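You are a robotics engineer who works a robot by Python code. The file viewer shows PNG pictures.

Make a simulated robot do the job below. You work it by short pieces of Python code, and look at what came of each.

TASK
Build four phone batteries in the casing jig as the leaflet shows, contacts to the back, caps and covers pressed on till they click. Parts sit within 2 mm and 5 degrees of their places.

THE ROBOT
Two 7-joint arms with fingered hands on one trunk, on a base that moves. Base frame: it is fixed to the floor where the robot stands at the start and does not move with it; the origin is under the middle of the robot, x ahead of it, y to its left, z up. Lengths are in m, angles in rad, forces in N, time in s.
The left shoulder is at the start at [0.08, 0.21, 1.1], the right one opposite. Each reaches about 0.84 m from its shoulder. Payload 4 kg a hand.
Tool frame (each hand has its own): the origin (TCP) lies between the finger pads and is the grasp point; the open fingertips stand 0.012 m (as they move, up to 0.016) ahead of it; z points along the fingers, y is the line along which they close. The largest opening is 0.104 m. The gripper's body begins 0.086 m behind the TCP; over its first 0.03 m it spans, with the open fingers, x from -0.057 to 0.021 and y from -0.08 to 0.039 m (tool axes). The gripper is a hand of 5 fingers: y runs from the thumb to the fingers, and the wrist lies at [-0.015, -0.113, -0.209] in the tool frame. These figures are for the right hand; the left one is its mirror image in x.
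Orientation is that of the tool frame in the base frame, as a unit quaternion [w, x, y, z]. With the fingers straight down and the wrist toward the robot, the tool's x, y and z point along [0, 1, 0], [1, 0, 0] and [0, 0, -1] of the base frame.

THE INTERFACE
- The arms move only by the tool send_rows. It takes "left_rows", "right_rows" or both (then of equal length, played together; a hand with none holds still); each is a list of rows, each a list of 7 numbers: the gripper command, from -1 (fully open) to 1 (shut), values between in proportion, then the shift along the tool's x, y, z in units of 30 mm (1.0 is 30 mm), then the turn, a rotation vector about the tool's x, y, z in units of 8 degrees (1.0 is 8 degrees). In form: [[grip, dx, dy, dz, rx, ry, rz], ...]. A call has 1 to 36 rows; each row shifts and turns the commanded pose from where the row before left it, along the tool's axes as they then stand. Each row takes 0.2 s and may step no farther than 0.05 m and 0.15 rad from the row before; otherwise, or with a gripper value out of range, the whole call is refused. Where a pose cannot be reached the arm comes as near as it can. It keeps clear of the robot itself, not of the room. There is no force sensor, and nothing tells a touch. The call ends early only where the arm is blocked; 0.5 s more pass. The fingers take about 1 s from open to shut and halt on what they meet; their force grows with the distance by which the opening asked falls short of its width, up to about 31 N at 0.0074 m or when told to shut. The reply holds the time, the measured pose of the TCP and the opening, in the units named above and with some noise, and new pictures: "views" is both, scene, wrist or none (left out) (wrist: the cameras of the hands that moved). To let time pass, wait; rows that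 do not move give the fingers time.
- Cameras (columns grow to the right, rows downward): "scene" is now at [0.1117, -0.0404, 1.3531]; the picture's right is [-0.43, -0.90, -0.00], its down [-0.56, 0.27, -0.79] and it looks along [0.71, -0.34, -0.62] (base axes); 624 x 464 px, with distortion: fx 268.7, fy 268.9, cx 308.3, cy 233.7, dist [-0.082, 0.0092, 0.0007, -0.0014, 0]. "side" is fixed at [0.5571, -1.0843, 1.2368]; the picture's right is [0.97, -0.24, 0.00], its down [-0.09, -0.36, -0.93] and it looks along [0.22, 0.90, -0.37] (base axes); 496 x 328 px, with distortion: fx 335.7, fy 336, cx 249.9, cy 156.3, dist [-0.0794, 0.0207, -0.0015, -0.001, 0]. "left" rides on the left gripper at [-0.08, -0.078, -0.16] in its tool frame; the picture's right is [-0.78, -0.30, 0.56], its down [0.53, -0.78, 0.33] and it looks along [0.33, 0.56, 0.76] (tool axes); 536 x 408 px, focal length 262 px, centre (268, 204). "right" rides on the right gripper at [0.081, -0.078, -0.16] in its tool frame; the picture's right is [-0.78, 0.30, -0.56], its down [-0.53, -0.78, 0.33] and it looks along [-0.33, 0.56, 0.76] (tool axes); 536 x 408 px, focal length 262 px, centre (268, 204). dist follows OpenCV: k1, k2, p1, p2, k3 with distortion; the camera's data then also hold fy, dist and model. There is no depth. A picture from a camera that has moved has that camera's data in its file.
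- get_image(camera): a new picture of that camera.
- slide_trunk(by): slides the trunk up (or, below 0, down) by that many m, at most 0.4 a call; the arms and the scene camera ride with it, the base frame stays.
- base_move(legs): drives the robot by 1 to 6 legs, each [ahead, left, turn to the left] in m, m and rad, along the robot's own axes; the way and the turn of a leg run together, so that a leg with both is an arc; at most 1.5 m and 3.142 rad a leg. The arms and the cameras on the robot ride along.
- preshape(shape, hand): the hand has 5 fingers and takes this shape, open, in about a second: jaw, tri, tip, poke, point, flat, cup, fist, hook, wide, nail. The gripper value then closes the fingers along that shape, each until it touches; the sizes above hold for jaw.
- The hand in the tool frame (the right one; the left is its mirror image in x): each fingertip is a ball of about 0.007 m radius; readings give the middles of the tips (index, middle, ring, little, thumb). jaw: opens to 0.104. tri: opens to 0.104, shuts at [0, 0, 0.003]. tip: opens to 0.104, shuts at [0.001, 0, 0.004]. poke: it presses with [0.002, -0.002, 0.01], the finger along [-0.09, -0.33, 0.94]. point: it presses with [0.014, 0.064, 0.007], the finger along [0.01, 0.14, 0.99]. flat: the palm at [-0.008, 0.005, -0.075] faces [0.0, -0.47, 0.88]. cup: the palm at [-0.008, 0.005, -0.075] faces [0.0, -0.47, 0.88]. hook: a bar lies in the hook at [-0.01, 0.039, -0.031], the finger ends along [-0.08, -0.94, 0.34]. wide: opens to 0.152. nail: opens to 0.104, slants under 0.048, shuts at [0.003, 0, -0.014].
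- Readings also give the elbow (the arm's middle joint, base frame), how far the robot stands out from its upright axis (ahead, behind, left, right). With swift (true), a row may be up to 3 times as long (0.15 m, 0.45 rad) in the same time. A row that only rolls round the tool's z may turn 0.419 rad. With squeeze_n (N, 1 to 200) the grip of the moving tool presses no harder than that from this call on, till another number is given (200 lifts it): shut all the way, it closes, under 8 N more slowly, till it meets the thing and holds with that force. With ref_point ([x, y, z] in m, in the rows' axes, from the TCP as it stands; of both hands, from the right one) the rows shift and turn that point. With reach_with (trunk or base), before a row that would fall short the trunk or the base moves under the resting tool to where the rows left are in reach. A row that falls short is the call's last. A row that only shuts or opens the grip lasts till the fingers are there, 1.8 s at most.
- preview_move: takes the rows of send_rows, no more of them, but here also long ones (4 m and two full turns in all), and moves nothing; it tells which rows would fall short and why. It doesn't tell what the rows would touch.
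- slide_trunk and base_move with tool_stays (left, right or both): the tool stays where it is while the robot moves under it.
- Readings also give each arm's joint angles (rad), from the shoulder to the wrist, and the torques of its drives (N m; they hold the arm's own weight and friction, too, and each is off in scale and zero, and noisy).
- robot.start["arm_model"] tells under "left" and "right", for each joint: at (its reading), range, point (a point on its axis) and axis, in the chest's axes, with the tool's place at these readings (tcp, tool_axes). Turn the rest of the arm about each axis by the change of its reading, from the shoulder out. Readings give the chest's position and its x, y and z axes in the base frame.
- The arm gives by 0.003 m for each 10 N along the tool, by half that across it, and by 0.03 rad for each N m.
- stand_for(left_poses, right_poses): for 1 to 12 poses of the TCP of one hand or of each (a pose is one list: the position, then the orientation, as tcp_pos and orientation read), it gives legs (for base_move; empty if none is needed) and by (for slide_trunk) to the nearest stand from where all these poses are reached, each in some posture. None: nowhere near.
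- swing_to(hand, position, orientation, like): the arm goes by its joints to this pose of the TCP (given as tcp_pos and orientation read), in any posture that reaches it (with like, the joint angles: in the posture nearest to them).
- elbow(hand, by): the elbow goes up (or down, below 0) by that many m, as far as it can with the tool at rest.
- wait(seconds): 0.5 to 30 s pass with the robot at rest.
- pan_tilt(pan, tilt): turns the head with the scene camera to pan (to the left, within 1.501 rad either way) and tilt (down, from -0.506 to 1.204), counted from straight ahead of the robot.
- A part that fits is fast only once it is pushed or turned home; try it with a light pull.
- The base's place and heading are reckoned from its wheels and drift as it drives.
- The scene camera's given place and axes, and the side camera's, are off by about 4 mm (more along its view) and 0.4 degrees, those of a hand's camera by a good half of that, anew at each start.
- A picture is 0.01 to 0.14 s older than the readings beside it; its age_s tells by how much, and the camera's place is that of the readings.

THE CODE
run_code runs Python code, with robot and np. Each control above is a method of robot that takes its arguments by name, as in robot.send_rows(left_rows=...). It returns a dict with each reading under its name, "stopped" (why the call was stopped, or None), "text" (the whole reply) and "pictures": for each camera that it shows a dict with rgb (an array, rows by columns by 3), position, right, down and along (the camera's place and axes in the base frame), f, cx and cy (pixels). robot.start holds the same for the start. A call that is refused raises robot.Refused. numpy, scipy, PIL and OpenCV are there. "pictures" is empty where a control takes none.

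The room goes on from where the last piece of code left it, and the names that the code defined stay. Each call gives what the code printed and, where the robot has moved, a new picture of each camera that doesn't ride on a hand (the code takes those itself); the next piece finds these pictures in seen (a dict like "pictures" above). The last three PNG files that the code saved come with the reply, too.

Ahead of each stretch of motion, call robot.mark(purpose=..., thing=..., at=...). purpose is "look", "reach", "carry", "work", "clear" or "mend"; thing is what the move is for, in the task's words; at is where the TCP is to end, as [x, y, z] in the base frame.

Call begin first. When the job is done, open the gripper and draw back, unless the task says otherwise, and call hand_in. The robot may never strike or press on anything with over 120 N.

Request:
begin()

```text
The code runs in /workdir/runs/start0.
time: 0.0
left_tcp_pos: [0.5177, 0.0222, 1.1114]
left_orientation: [-0.001, 0.707, 0.707, 0.0]
left_gripper_width: 0.1038
left_shape: jaw
left_fingertips: [[-0.0059, 0.0577, 0.0029], [0.0112, 0.0594, 0.0049], [0.0279, 0.0602, -0.0004], [0.043, 0.0578, -0.0201], [-0.0001, -0.0593, 0.0023]]
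left_joint angles: [-0.82, 1.473, 0.435, 1.436, -0.916, -2.014, -0.136]
left_joint torques: [-0.97, 14.31, -4.24, 2.44, 0.17, 0.76, -0.27]
left_elbow: [0.2759, -0.0135, 1.053]
right_tcp_pos: [0.3737, -0.4829, 1.0758]
right_orientation: [-0.001, 0.707, 0.708, 0.0]
right_gripper_width: 0.1037
right_shape: jaw
right_fingertips: [[0.0057, 0.0578, 0.0027], [-0.0101, 0.06, 0.0039], [-0.0276, 0.0588, 0.0], [-0.0438, 0.0567, -0.019], [0.0006, -0.059, 0.0018]]
right_joint angles: [1.391, 1.354, -0.459, 1.62, 1.285, -2.012, -0.07]
right_joint torques: [-0.31, 13.12, 2.21, 0.83, -0.05, 0.98, -0.04]
right_elbow: [0.1237, -0.4956, 1.0163]
trunk travel left (down, up): [-0.475, 0.365]
robot x, y, heading: [-0.005, 0.001, 0.006]
stands out: [0.593, 0.27, 0.299, 0.558]
chest position: [0.0028, -0.0037, 1.1005]
chest axes: [[1.0, 0.0, -0.0022], [0.0, 1.0, 0.002], [0.0022, -0.002, 1.0]]
head pan, tilt: [-0.447, 0.663]
at 0 s; pictures: scene, side
```

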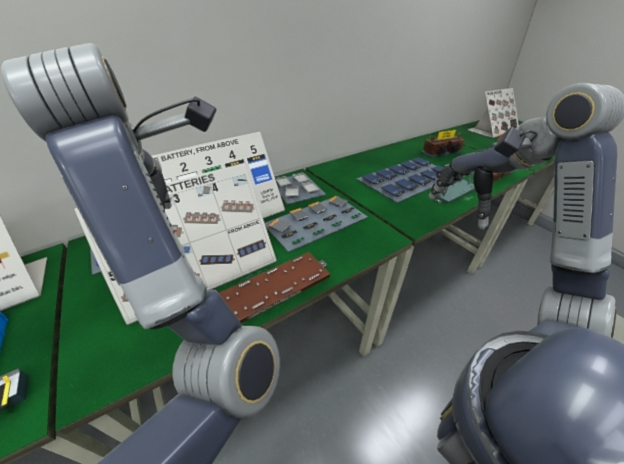

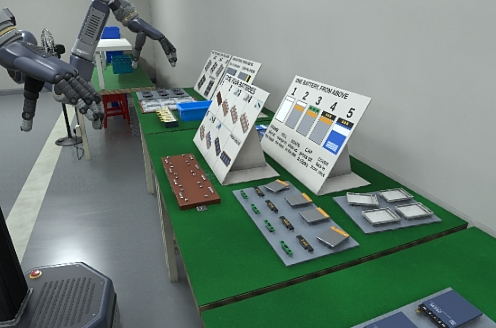

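```python
import numpy as np, cv2, json
from PIL import Image
print(robot.start.keys())
for k,v in robot.start.items():
    if k not in ('pictures','text'): print(k, v)
def save(p,name,scale=2,crop=None):
    im=p['rgb'] if isinstance(p,dict) else p
    if crop: 
        x0,y0,x1,y1=crop; im=im[y0:y1,x0:x1]
    im=cv2.resize(im,None,fx=scale,fy=scale,interpolation=cv2.INTER_CUBIC)
    Image.fromarray(im).save(name)
P={}
for c in ['scene','side','left','right']:
    r=robot.get_image(camera=c)
    print(r.keys())
    P[c]=r['pictures'][c]
    print({k:v for k,v in P[c].items() if k!='rgb'})
save(P['left'],'left.png'); save(P['right'],'right.png'); save(P['side'],'side.png',3)
```

```text
dict_keys(['stopped', 'text', 'time', 'left_tcp_pos', 'left_orientation', 'left_gripper_width', 'left_shape', 'left_fingertips', 'left_joint angles', 'left_joint torques', 'left_elbow', 'right_tcp_pos', 'right_orientation', 'right_gripper_width', 'right_shape', 'right_fingertips', 'right_joint angles', 'right_joint torques', 'right_elbow', 'trunk travel left (down, up)', 'robot x, y, heading', 'stands out', 'chest position', 'chest axes', 'head pan, tilt', 'pictures', 'arm_model'])
stopped None
time 0.0
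left_tcp_pos [0.5177, 0.0222, 1.1114]
left_orientation [-0.001, 0.707, 0.707, 0.0]
left_gripper_width 0.1038
left_shape jaw
left_fingertips [[-0.0059, 0.0577, 0.0029], [0.0112, 0.0594, 0.0049], [0.0279, 0.0602, -0.0004], [0.043, 0.0578, -0.0201], [-0.0001, -0.0593, 0.0023]]
left_joint angles [-0.82, 1.473, 0.435, 1.436, -0.916, -2.014, -0.136]
left_joint torques [-0.97, 14.31, -4.24, 2.44, 0.17, 0.76, -0.27]
left_elbow [0.2759, -0.0135, 1.053]
right_tcp_pos [0.3737, -0.4829, 1.0758]
right_orientation [-0.001, 0.707, 0.708, 0.0]
right_gripper_width 0.1037
right_shape jaw
right_fingertips [[0.0057, 0.0578, 0.0027], [-0.0101, 0.06, 0.0039], [-0.0276, 0.0588, 0.0], [-0.0438, 0.0567, -0.019], [0.0006, -0.059, 0.0018]]
right_joint angles [1.391, 1.354, -0.459, 1.62, 1.285, -2.012, -0.07]
right_joint torques [-0.31, 13.12, 2.21, 0.83, -0.05, 0.98, -0.04]
right_elbow [0.1237, -0.4956, 1.0163]
trunk travel left (down, up) [-0.475, 0.365]
robot x, y, heading [-0.005, 0.001, 0.006]
stands out [0.593, 0.27, 0.299, 0.558]
chest position [0.0028, -0.0037, 1.1005]
chest axes [[1.0, 0.0, -0.0022], [0.0, 1.0, 0.002], [0.0022, -0.002, 1.0]]
head pan, tilt [-0.447, 0.663]
arm_model {'left': {'at': [-0.8203, 1.47253, 0.43494, 1.43676, -0.91682, -2.01376, -0.13614], 'range': [[-1.8675, 1.8675], [-1.15192, 2.16421], [-2.56563, 2.56563], [0.03491, 2.56563], [-2.86234, 2.86234], [-2.00713, 2.00713], [-3.00197, 3.00197]], 'point': [[0.0774, 0.2123, 0.0699], [0.0776, 0.2121, -0.0001], [0.1387, 0.1466, -0.0087], [0.2739, -0.0107, -0.0468], [0.3051, 0.0163, 0.0422], [0.3977, 0.0418, 0.2222], [0.44, 0.0416, 0.1664]], 'axis': [[-0.0022, 0.002, 1.0], [-0.7313, -0.682, -0.0003], [-0.6789, 0.728, 0.0952], [-0.6359, -0.6479, 0.4193], [-0.4543, -0.1249, -0.8821], [0.1082, -0.9905, 0.0845], [-0.6042, 0.002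, 0.7969]], 'slides': [False, False, False, False, False, False, False], 'tcp': [0.5118, 0.0262, 0.0133], 'tool_axes': [[-0.0001, 1.0, -0.0025], [1.0, 0.0001, 0.003], [0.003, -0.0025, -1.0]]}, 'right': {'at': [1.39155, 1.35507, -0.45955, 1.62036, 1.28404, -2.01324, -0.06946], 'range': [[-1.8675, 1.8675], [-1.15192, 2.16421], [-2.56563, 2.56563], [0.03491, 2.56563], [-2.86234, 2.86234], [-2.00713, 2.00713], [-3.00197, 3.00197]], 'point': [[0.0774, -0.2077, 0.0707], [0.0776, -0.2079, 0.0007], [0.0933, -0.2944, -0.0184], [0.1206, -0.4942, -0.0804], [0.1607, -0.4806, 0.008], [0.2544, -0.4929, 0.1888], [0.2967, -0.4931, 0.1331]], 'axis': [[0.0022, -0.002, -1.0], [-0.984, -0.1782, -0.0018], [0.1746, -0.9616, -0.2118], [-0.866, -0.2523, 0.4318], [0.4594, -0.0602, 0.8862], [-0.0554, -0.9977, -0.039], [0.6045, -0.0024, -0.7966]], 'slides': [False, False, False, False, False, False, False], 'tcp': [0.3686, -0.4785, -0.0201], 'tool_axes': [[0.0001, 1.0, -0.003], [1.0, -0.0001, 0.0034], [0.0034, -0.003, -1.0]]}}
dict_keys(['stopped', 'text', 'taken', 'pictures'])
{'position': array([ 0.1117, -0.0404,  1.3531]), 'right': array([-4.325e-01, -9.016e-01, -8.000e-04]), 'down': array([-0.5569,  0.2679, -0.7862]), 'along': array([ 0.709 , -0.3396, -0.618 ]), 'f': 268.7, 'cx': 308.3, 'cy': 233.7, 'fy': 268.9, 'dist': array([-0.082 ,  0.0092,  0.0007, -0.0014,  0.    ]), 'model': 'radial', 'age_s': 0.031}
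dict_keys(['stopped', 'text', 'taken', 'pictures'])
{'position': array([ 0.5571, -1.0843,  1.2368]), 'right': array([ 0.9718, -0.2356,  0.    ]), 'down': array([-0.0883, -0.3641, -0.9272]), 'along': array([ 0.2185,  0.9011, -0.3746]), 'f': 335.7, 'cx': 249.9, 'cy': 156.3, 'fy': 336.0, 'dist': array([-0.0794,  0.0207, -0.0015, -0.001 ,  0.    ]), 'model': 'radial', 'age_s': 0.063}
dict_keys(['stopped', 'text', 'taken', 'pictures'])
{'position': array([ 0.4378, -0.0571,  1.2702]), 'right': array([-0.2968, -0.7752, -0.5576]), 'down': array([-0.7782,  0.5348, -0.3294]), 'along': array([ 0.5535,  0.3362, -0.762 ]), 'f': 262.0, 'cx': 268.0, 'cy': 204.0, 'age_s': 0.02}
dict_keys(['stopped', 'text', 'taken', 'pictures'])
{'position': array([ 0.2965, -0.4036,  1.2357]), 'right': array([ 0.2977, -0.7765,  0.5554]), 'down': array([-0.7764, -0.5354, -0.3323]), 'along': array([ 0.5555, -0.3323, -0.7622]), 'f': 262.0, 'cx': 268.0, 'cy': 204.0, 'age_s': 0.035}
at 0 s; pictures: left.png, right.png, side.png
```

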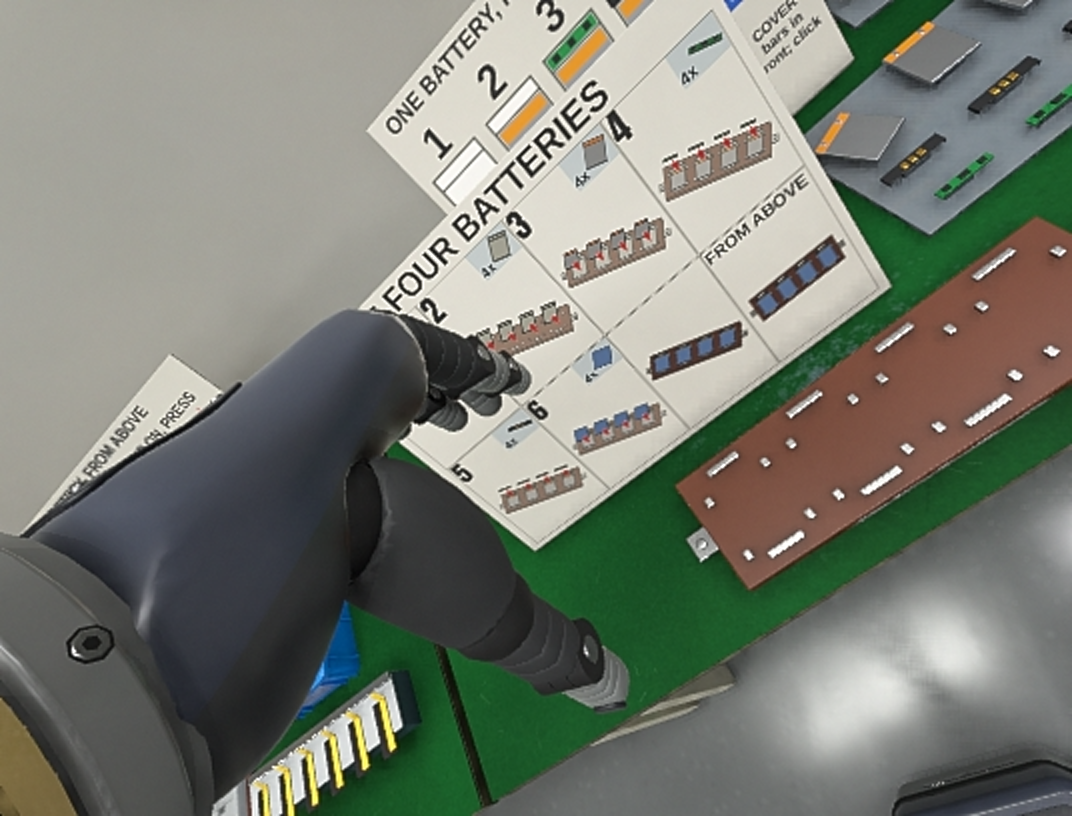

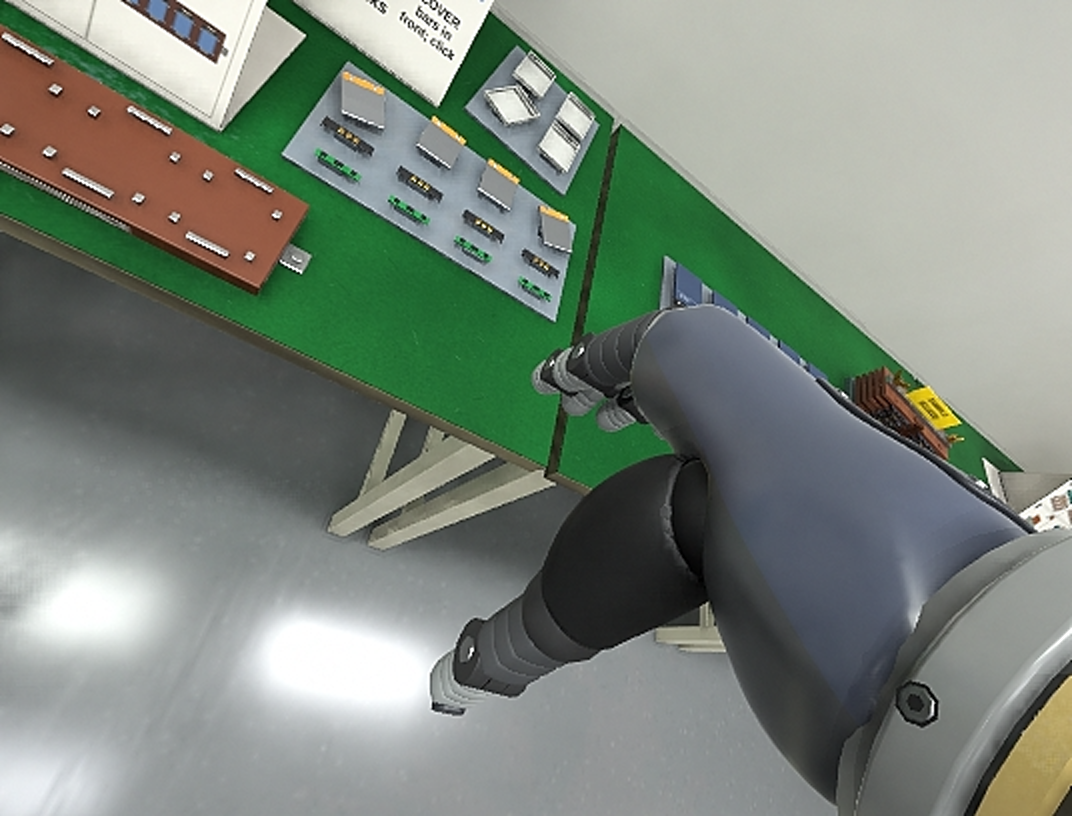

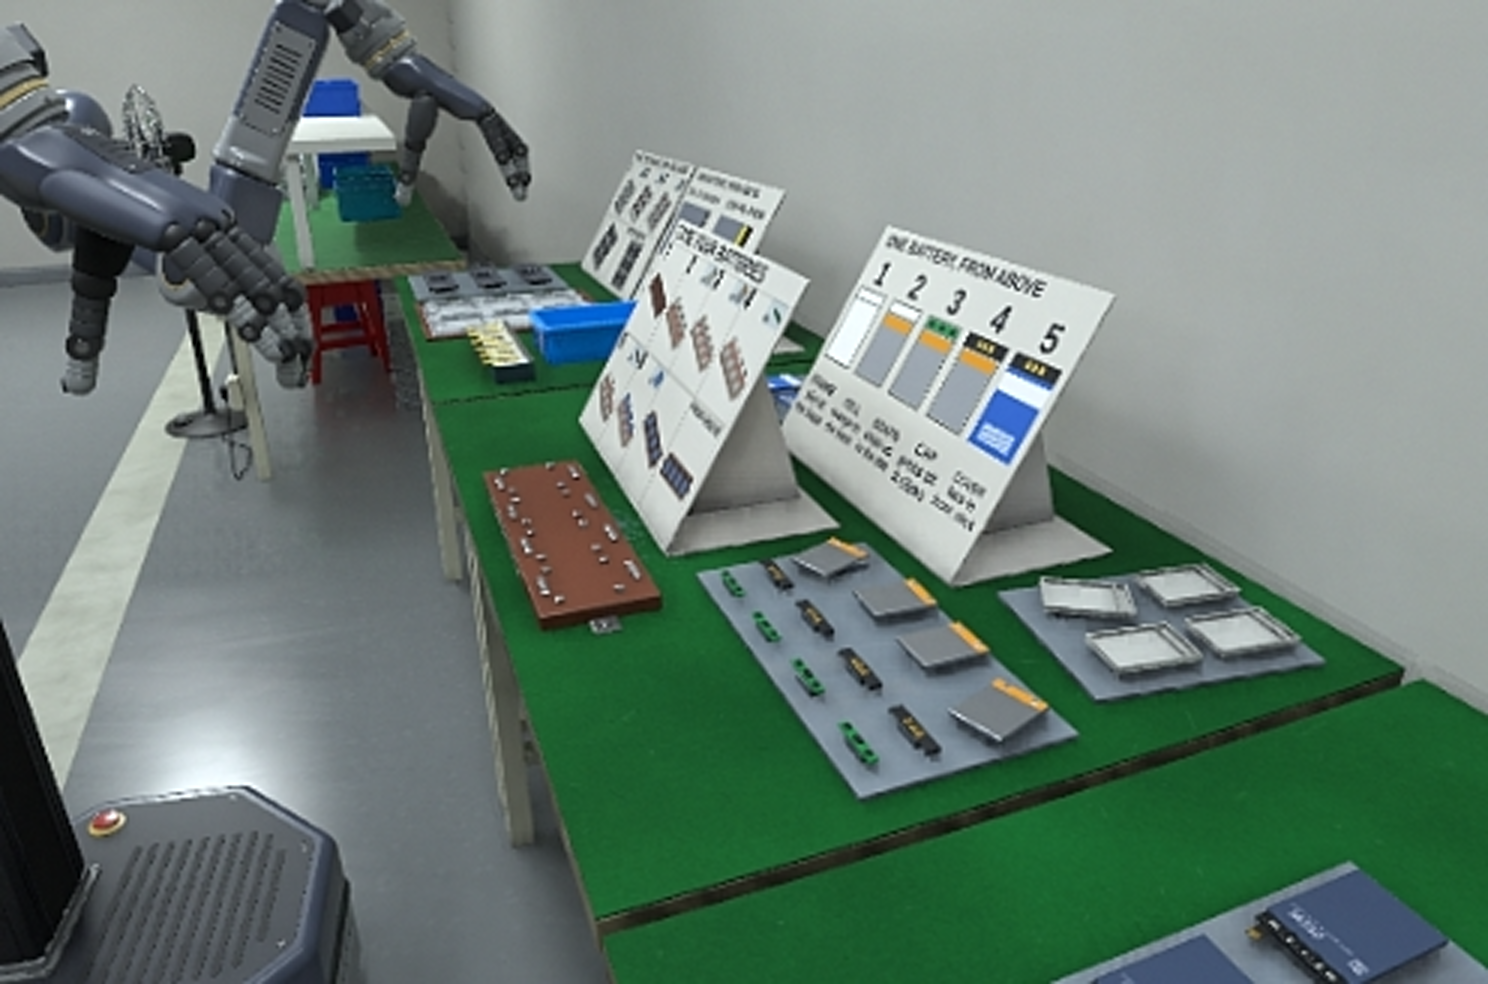

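```python
def grab(c,n=1):
    acc=None
    for i in range(n):
        p=robot.get_image(camera=c)['pictures'][c]
        acc=p['rgb'].astype(np.float32) if acc is None else acc+p['rgb']
    p=dict(p); p['rgb']=np.clip(acc/n+0.5,0,255).astype(np.uint8); return p
def Rm(p): return np.array([p['right'],p['down'],p['along']])
def Kd(p):
    K=np.array([[p['f'],0,p['cx']],[0,p.get('fy',p['f']),p['cy']],[0,0,1.]])
    return K,np.array(p.get('dist',np.zeros(5)),float)
def proj(p,X):
    X=np.atleast_2d(np.array(X,float)); K,d=Kd(p)
    c=(X-p['position'])@Rm(p).T
    x=c[:,0]/c[:,2]; y=c[:,1]/c[:,2]; r2=x*x+y*y
    k=1+d[0]*r2+d[1]*r2**2+d[4]*r2**3
    xd=x*k+2*d[2]*x*y+d[3]*(r2+2*x*x); yd=y*k+d[2]*(r2+2*y*y)+2*d[3]*x*y
    return np.stack([K[0,0]*xd+K[0,2],K[1,1]*yd+K[1,2]],1)
def ray(p,uv):
    K,d=Kd(p)
    n=cv2.undistortPointsIter(np.array(uv,float).reshape(-1,1,2),K,d,None,None,(3,50,1e-9)).reshape(-1,2)
    v=np.c_[n,np.ones(len(n))]@Rm(p)
    return v/np.linalg.norm(v,axis=1,keepdims=True)
def onz(p,uv,z):
    v=ray(p,uv); t=(z-p['position'][2])/v[:,2]
    return p['position']+v*t[:,None]
def tri(obs):
    A=np.zeros((3,3)); b=np.zeros(3)
    for p,uv in obs:
        v=ray(p,uv)[0]; M=np.eye(3)-np.outer(v,v); A+=M; b+=M@p['position']
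    X=np.linalg.solve(A,b)
    return X,[np.round(proj(p,X)[0]-uv,1) for p,uv in obs]
for c in P: P[c]=grab(c,6)
save(P['side'],'a.png',7,(190,60,380,200))
save(P['scene'],'b.png',6,(130,120,380,330))
save(P['left'],'c.png',4,(170,0,536,300))
```

```text
at 0 s; pictures: a.png, b.png, c.png
```

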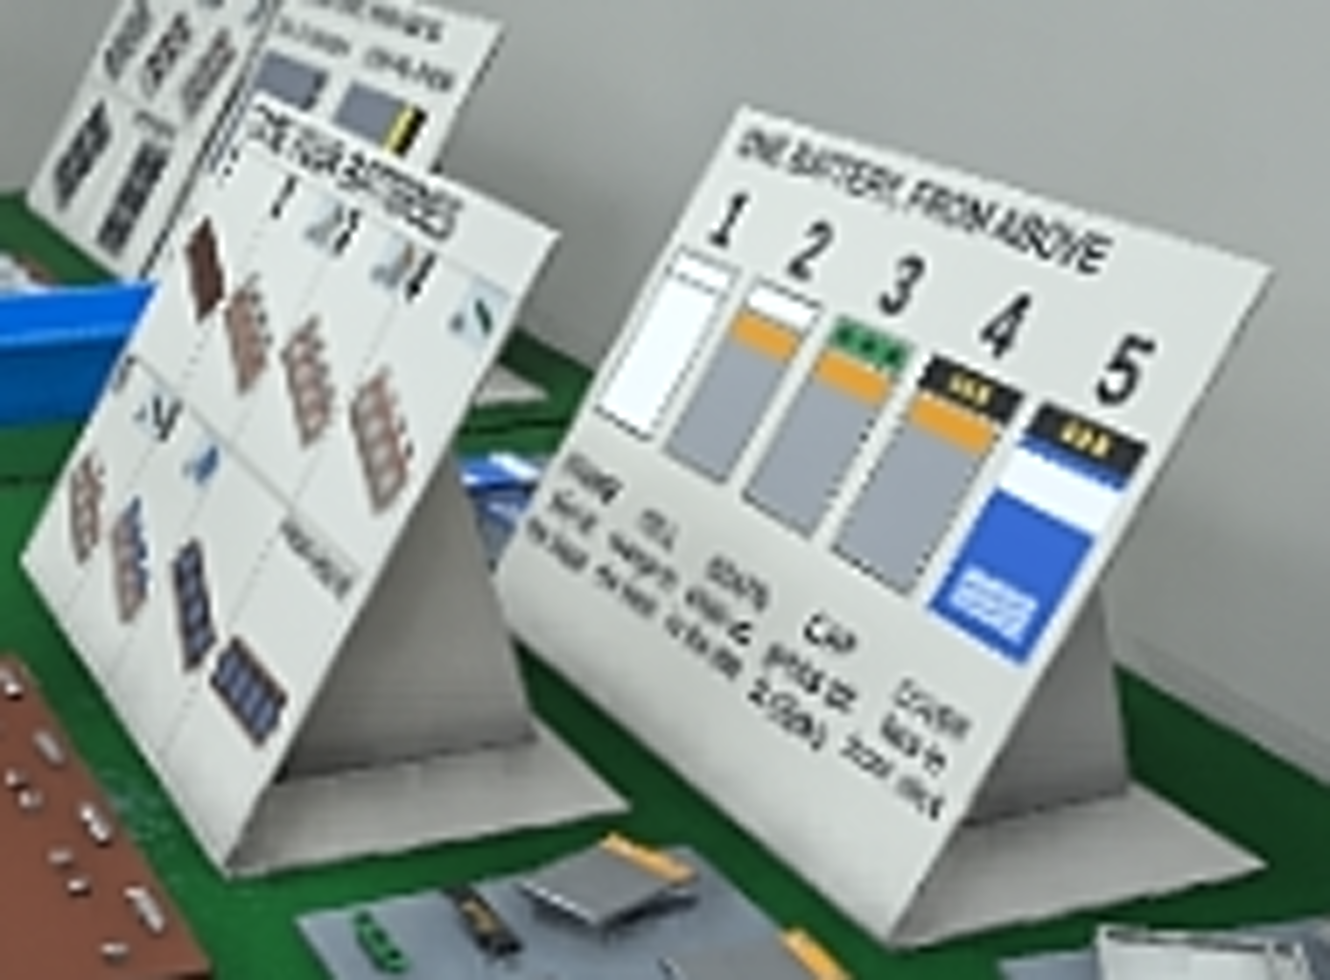

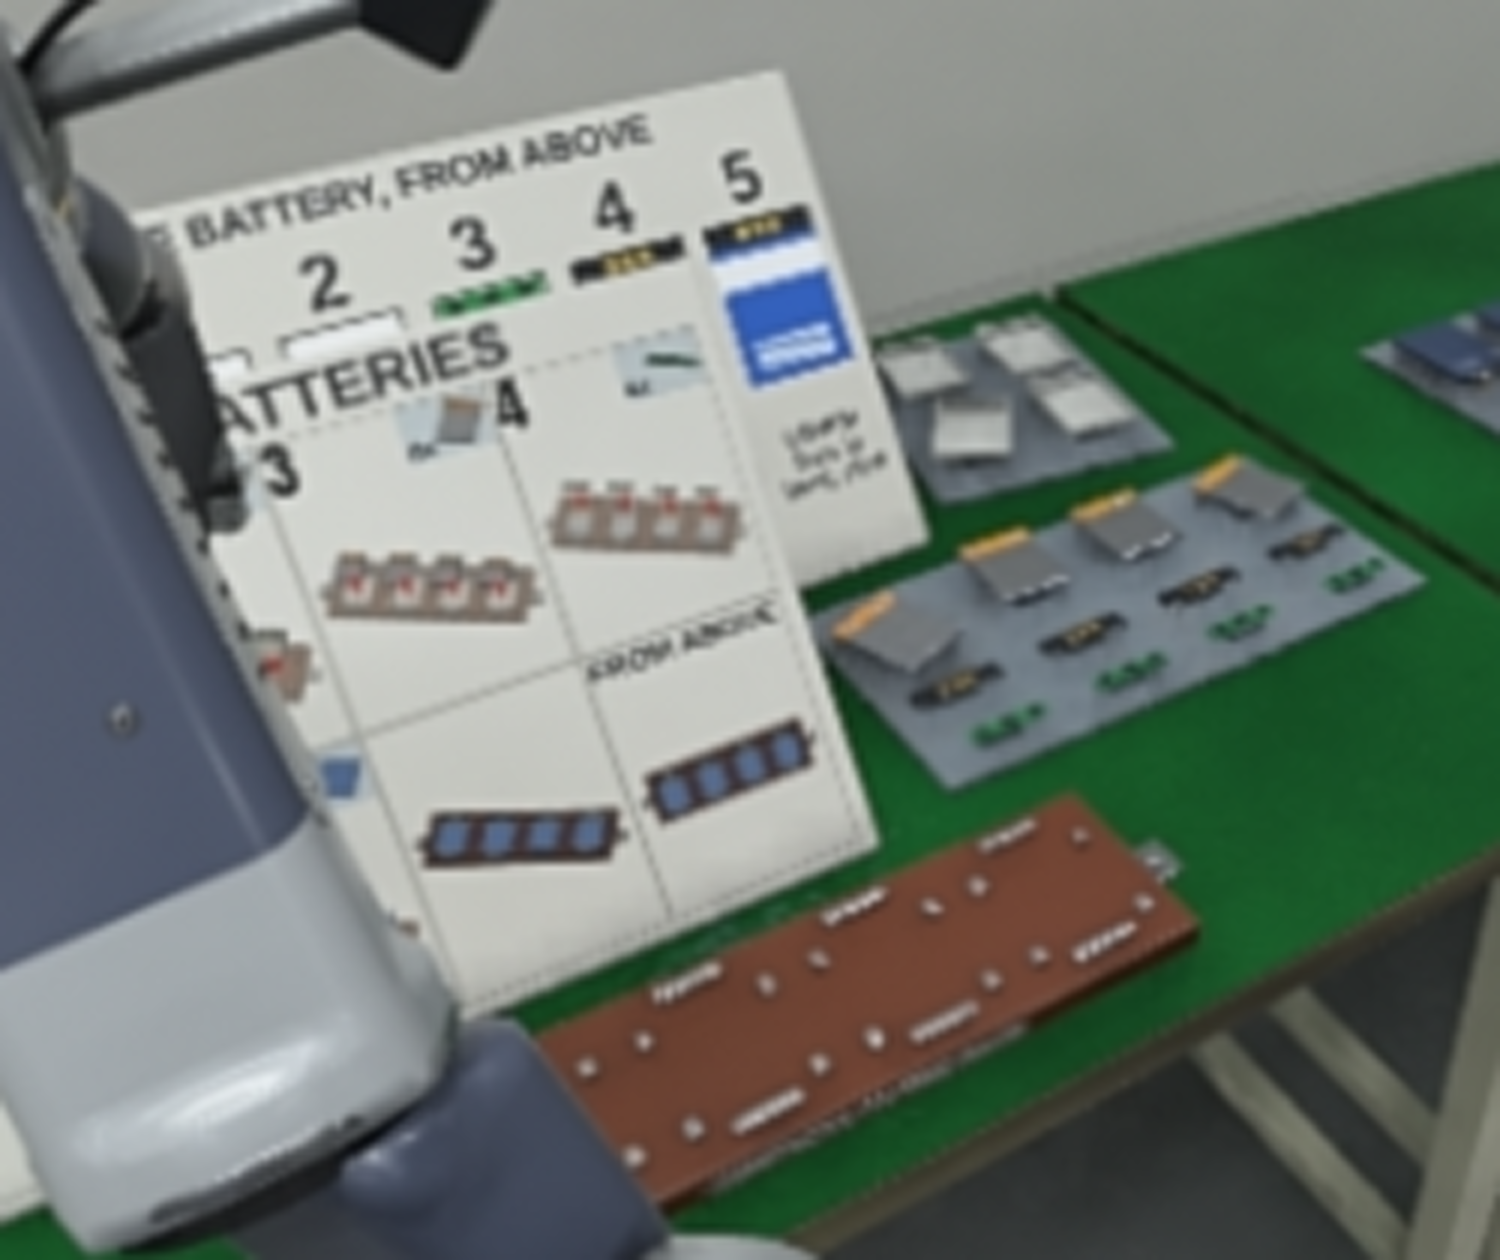

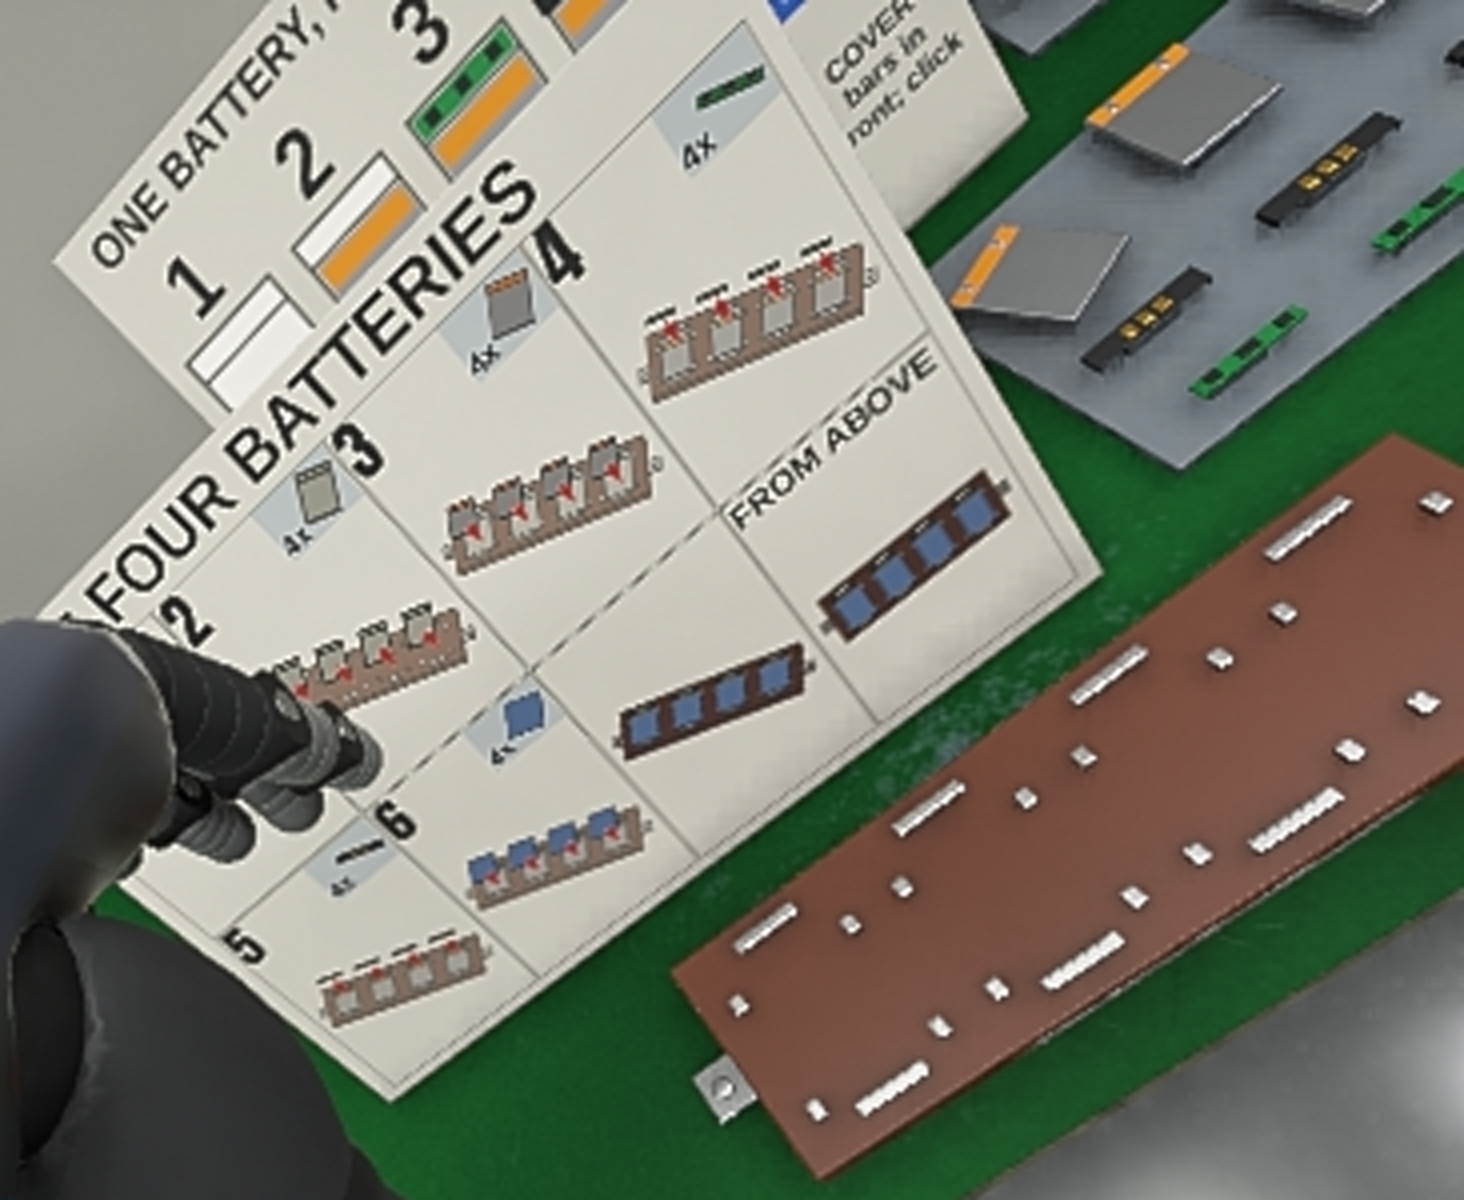

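```python
# jig corners (top face)
def L(u,v): return np.array([170+(u+.5)/4-.5,(v+.5)/4-.5])
def S6(u,v): return np.array([130+(u+.5)/6-.5,120+(v+.5)/6-.5])
def D3(u,v): return np.array([(u+.5)/3-.5,(v+.5)/3-.5])
def R2(u,v): return np.array([(u+.5)/2-.5,(v+.5)/2-.5])
print('jig back right',tri([(P['left'],L(1393,432)),(P['scene'],S6(1072,792)),(P['side'],D3(661,595)),(P['right'],R2(309,203))]))
print('jig front right',tri([(P['scene'],S6(1198,918)),(P['side'],D3(539,615)),(P['right'],R2(260,288))]))
print('jig back left',tri([(P['left'],L(671,972)),(P['side'],D3(581,461))]))
print('jig front left',tri([(P['left'],L(822,1180)),(P['side'],D3(484,472))]))
print('tray front left',tri([(P['left'],L(1181,467)),(P['scene'],S6(950,792)),(P['side'],D3(697,573)),(P['right'],R2(282,154))]))
print('tray front right',tri([(P['scene'],S6(1426,578)),(P['side'],D3(861,797)),(P['right'],R2(556,320))]))
print('tray back right',tri([(P['side'],D3(1078,734)),(P['right'],R2(577,224))]))
print('ftray front right',tri([(P['scene'],S6(1176,446)),(P['side'],D3(1094,699)),(P['right'],R2(565,194))]))
print('ftray front left',tri([(P['scene'],S6(940,502)),(P['side'],D3(998,592)),(P['right'],R2(465,108)),(P['left'],L(1031,55))]))
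print('leaf1 bottom right',tri([(P['left'],L(1102,573)),(P['scene'],S6(880,845)),(P['side'],D3(668,553)),(P['right'],R2(219,129))]))
print('leaf1 bottom left',tri([(P['left'],L(391,1101)),(P['side'],D3(579,421))]))
print('leaf2 bottom right',tri([(P['left'],L(1028,117)),(P['scene'],S6(931,539)),(P['side'],D3(953,585)),(P['right'],R2(438,106))]))
print('leaf2 top right',tri([(P['scene'],S6(782,70)),(P['side'],D3(1116,294))]))
print('leaf2 top left',tri([(P['left'],L(52,263)),(P['side'],D3(888,226))]))
print('leaf1 top right',tri([(P['scene'],S6(690,285)),(P['side'],D3(810,280))]))
def S7(u,v): return [190+(u+.5)/7-.5,60+(v+.5)/7-.5]
src=np.float32([S7(742,105),S7(1276,265),S7(893,948),S7(490,590)])
H=cv2.getPerspectiveTransform(src,np.float32([[0,0],[1200,0],[1200,900],[0,900]]))
big=grab('side',12)
Image.fromarray(cv2.warpPerspective(big['rgb'],H,(1200,900),flags=cv2.INTER_LANCZOS4)).save('a.png')
def ortho(p,x0,x1,y0,y1,z,res=0.0005):
    xs=np.arange(x1,x0,-res); ys=np.arange(y1,y0,-res)
    Y,X=np.meshgrid(ys,xs); pts=np.stack([X.ravel(),Y.ravel(),np.full(X.size,z)],1)
    uv=proj(p,pts).astype(np.float32).reshape(X.shape+(2,))
    return cv2.remap(p['rgb'],uv[...,0],uv[...,1],cv2.INTER_CUBIC)
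save(P['right'],'b.png',7,(130,10,320,170))
save(big,'c.png',7,(220,165,450,275))
```

```text
jig back right (array([ 0.66292287, -0.29999589,  0.80000517]), [array([ 0.6, -1.7]), array([-1.2,  1.2]), array([-0.8, -0.4]), array([2.2, 0.7])])
jig front right (array([ 0.55569225, -0.31673304,  0.80272276]), [array([-0.4,  1. ]), array([-0.7, -0.2]), array([ 2.4, -0.9])])
jig back left (array([0.61993025, 0.0473164 , 0.79609002]), [array([-1.2, -1.6]), array([-0.9,  0.4])])
jig front left (array([0.50882971, 0.0300013 , 0.80062874]), [array([-0.7, -0.9]), array([-0.5,  0.1])])
tray front left (array([ 0.70413015, -0.24955158,  0.78893253]), [array([ 0.5, -0.8]), array([-1.1,  0.6]), array([-1. ,  0.3]), array([2.1, 0. ])])
tray front right (array([ 0.75264218, -0.58526584,  0.79105931]), [array([-0.8,  1.2]), array([-0.3, -1. ]), array([2.3, 0.4])])
tray back right (array([ 0.93253812, -0.55598577,  0.7853246 ]), [array([ 0.1, -0.3]), array([-0.1,  0.2])])
ftray front right (array([ 0.96266012, -0.52457036,  0.79124697]), [array([-0.7,  0.8]), array([-0.3, -0.8]), array([1.6, 0.7])])
ftray front left (array([ 0.9658661 , -0.35116192,  0.78883314]), [array([-0.4,  1.2]), array([-0.9,  0.1]), array([ 2. , -0.3]), array([-0.5, -1. ])])
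leaf1 bottom right (array([ 0.68259789, -0.20124405,  0.7886434 ]), [array([ 0.4, -1.8]), array([-1.6,  0.8]), array([-1.6,  0.4]), array([2.8, 0.4])])
leaf1 bottom left (array([0.63328232, 0.21633068, 0.7894031 ]), [array([-0.2, -0.4]), array([-0.2,  0.1])])
leaf2 bottom right (array([ 0.93043506, -0.32756541,  0.7882883 ]), [array([-0.1, -1.1]), array([-1.2,  1.1]), array([-1.3,  0.1]), array([2.6, 0.5])])
leaf2 top right (array([ 1.07879411, -0.30902055,  1.05070487]), [array([0., 0.]), array([-0., -0.])])
leaf2 top left (array([1.02251752, 0.11110739, 1.048772  ]), [array([-0.8, -0.8]), array([-0.2,  0.5])])
leaf1 top right (array([ 0.83012585, -0.18355317,  1.0425857 ]), [array([-0.7, -2.4]), array([-0.9,  2.2])])
at 0 s; pictures: a.png, b.png, c.png
```

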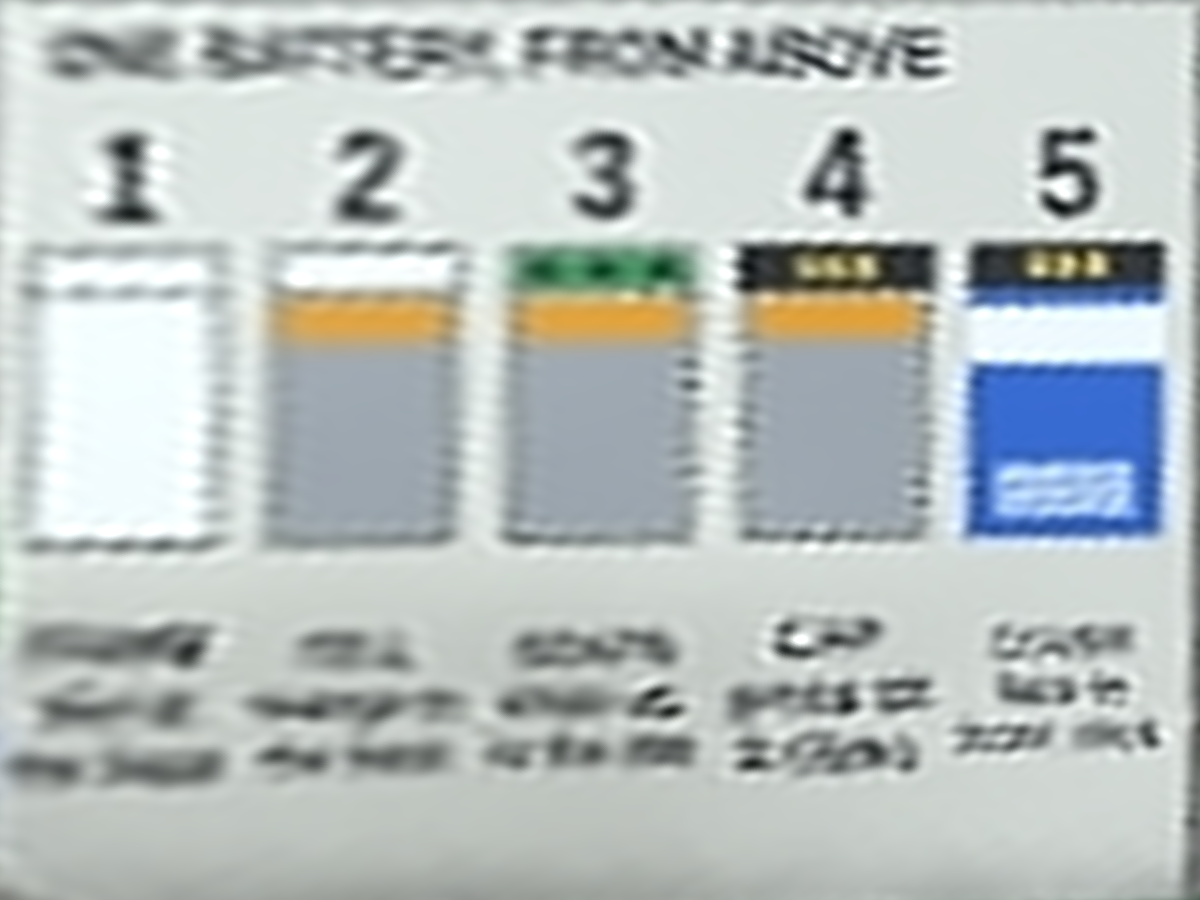

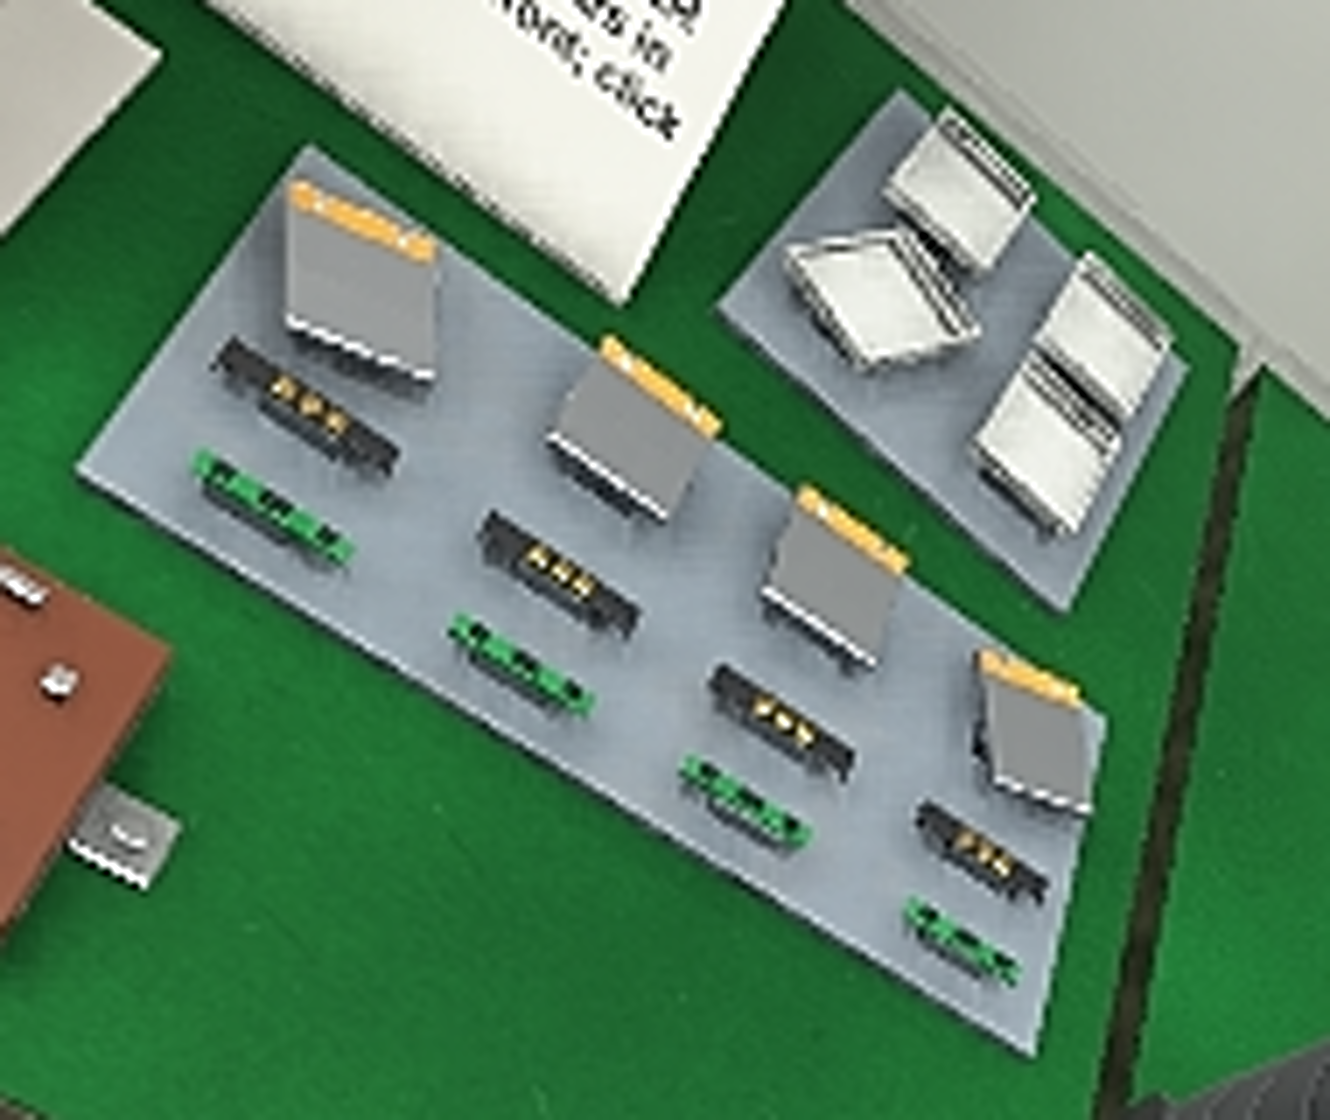

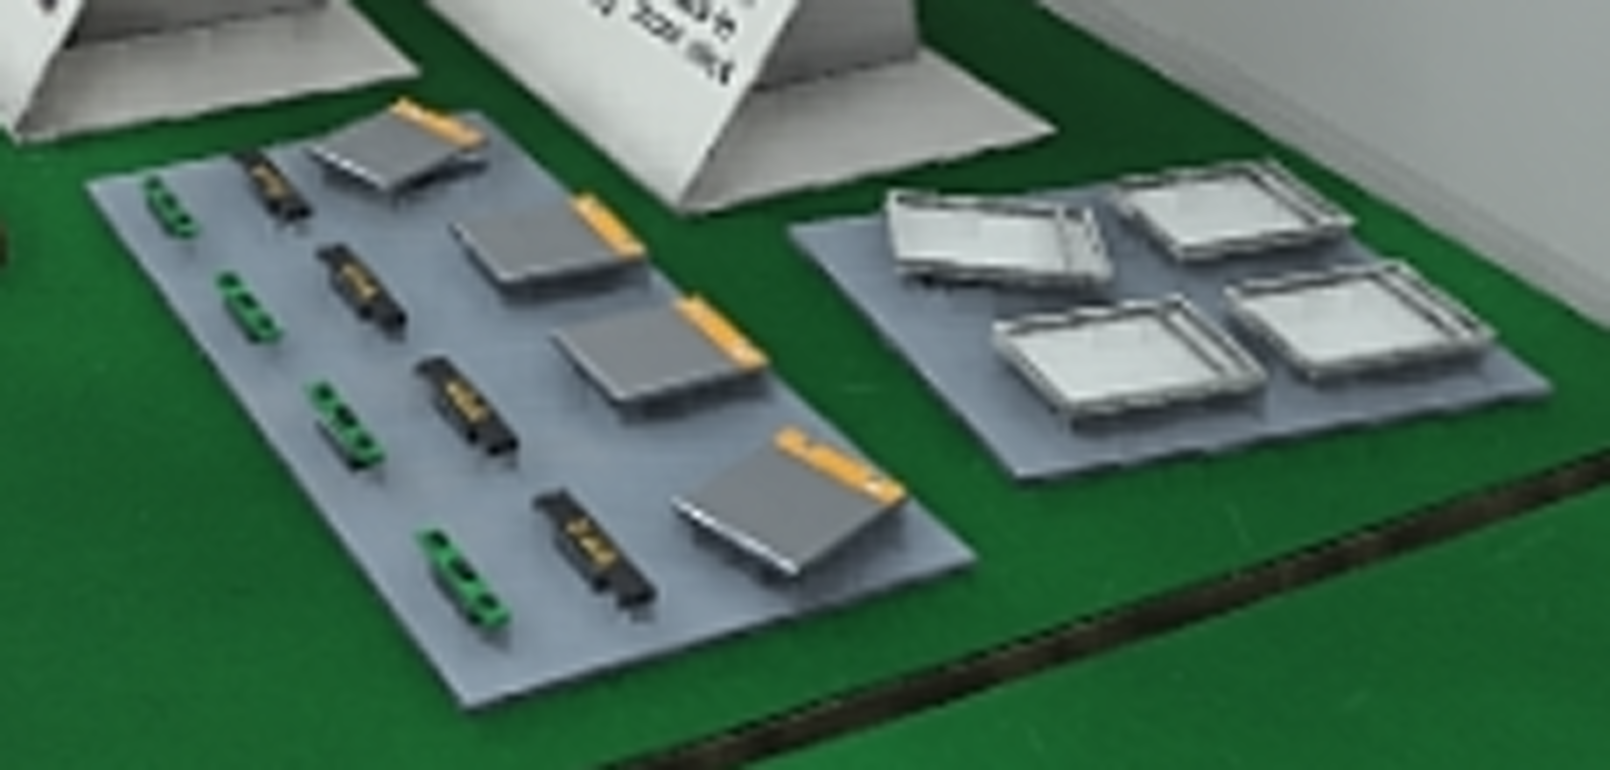

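```python
from scipy.spatial.transform import Rotation as Rot
from scipy.optimize import least_squares
A0=0.132; O0=np.array([0.587,-0.135,0.])
def Rz(a): return np.array([[np.cos(a),-np.sin(a),0],[np.sin(a),np.cos(a),0],[0,0,1]])
def B2W(p): return np.array(p)@Rz(A0).T+O0
def W2B(p): return (np.array(p)-O0)@Rz(A0)
def orthoB(p,u0,u1,v0,v1,z,res=0.0005,grid=0.05):
    us=np.arange(u1,u0,-res); vs=np.arange(v1,v0,-res)
    V,U=np.meshgrid(vs,us); pts=B2W(np.stack([U.ravel(),V.ravel(),np.full(U.size,z)],1))
    uv=proj(p,pts).astype(np.float32)
    c=(pts-p['position'])@Rm(p).T
    uv[(c[:,2]<0.01)|(np.hypot(c[:,0],c[:,1])>1.8*c[:,2])]=-100
    uv=uv.reshape(U.shape+(2,))
    im=cv2.remap(p['rgb'],uv[...,0],uv[...,1],cv2.INTER_CUBIC)
    if grid:
        for g in np.arange(np.ceil(u0/grid),np.floor(u1/grid)+1)*grid:
            r=int(round((u1-g)/res)); cv2.line(im,(0,r),(12,r),(255,255,0),1); cv2.putText(im,'%.3f'%g,(14,r+4),0,0.4,(255,255,0),1)
        for g in np.arange(np.ceil(v0/grid),np.floor(v1/grid)+1)*grid:
            r=int(round((v1-g)/res)); cv2.line(im,(r,0),(r,12),(255,255,0),1); cv2.putText(im,'%.3f'%g,(r-20,24),0,0.4,(255,255,0),1)
    return im
Image.fromarray(orthoB(big,-0.6,0.6,-0.7,0.8,0.79,0.0012,0.1)).save('a.png')
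Image.fromarray(orthoB(P['right'],-0.12,0.55,-0.52,0.1,0.802,0.0006)).save('b.png')
Image.fromarray(orthoB(P['left'],-0.12,0.3,-0.35,0.25,0.802,0.0005)).save('c.png')
print(W2B(onz(P['scene'],[(93,272),(91,250),(66,245),(55,435),(412,243)],0.789)))
print(W2B(onz(P['side'],[S7(500,470),S7(495,560)],0.80)))
```

```text
[[ 0.34177658  0.40788019  0.789     ]
 [ 0.46454692  0.41412777  0.789     ]
 [ 0.54722332  0.49498887  0.789     ]
 [-0.10512305  0.48476254  0.789     ]
 [-0.08677289 -0.49501985  0.789     ]]
[[0.40904348 0.38004002 0.8       ]
 [0.33855687 0.22089402 0.8       ]]
at 0 s; pictures: a.png, b.png, c.png
```

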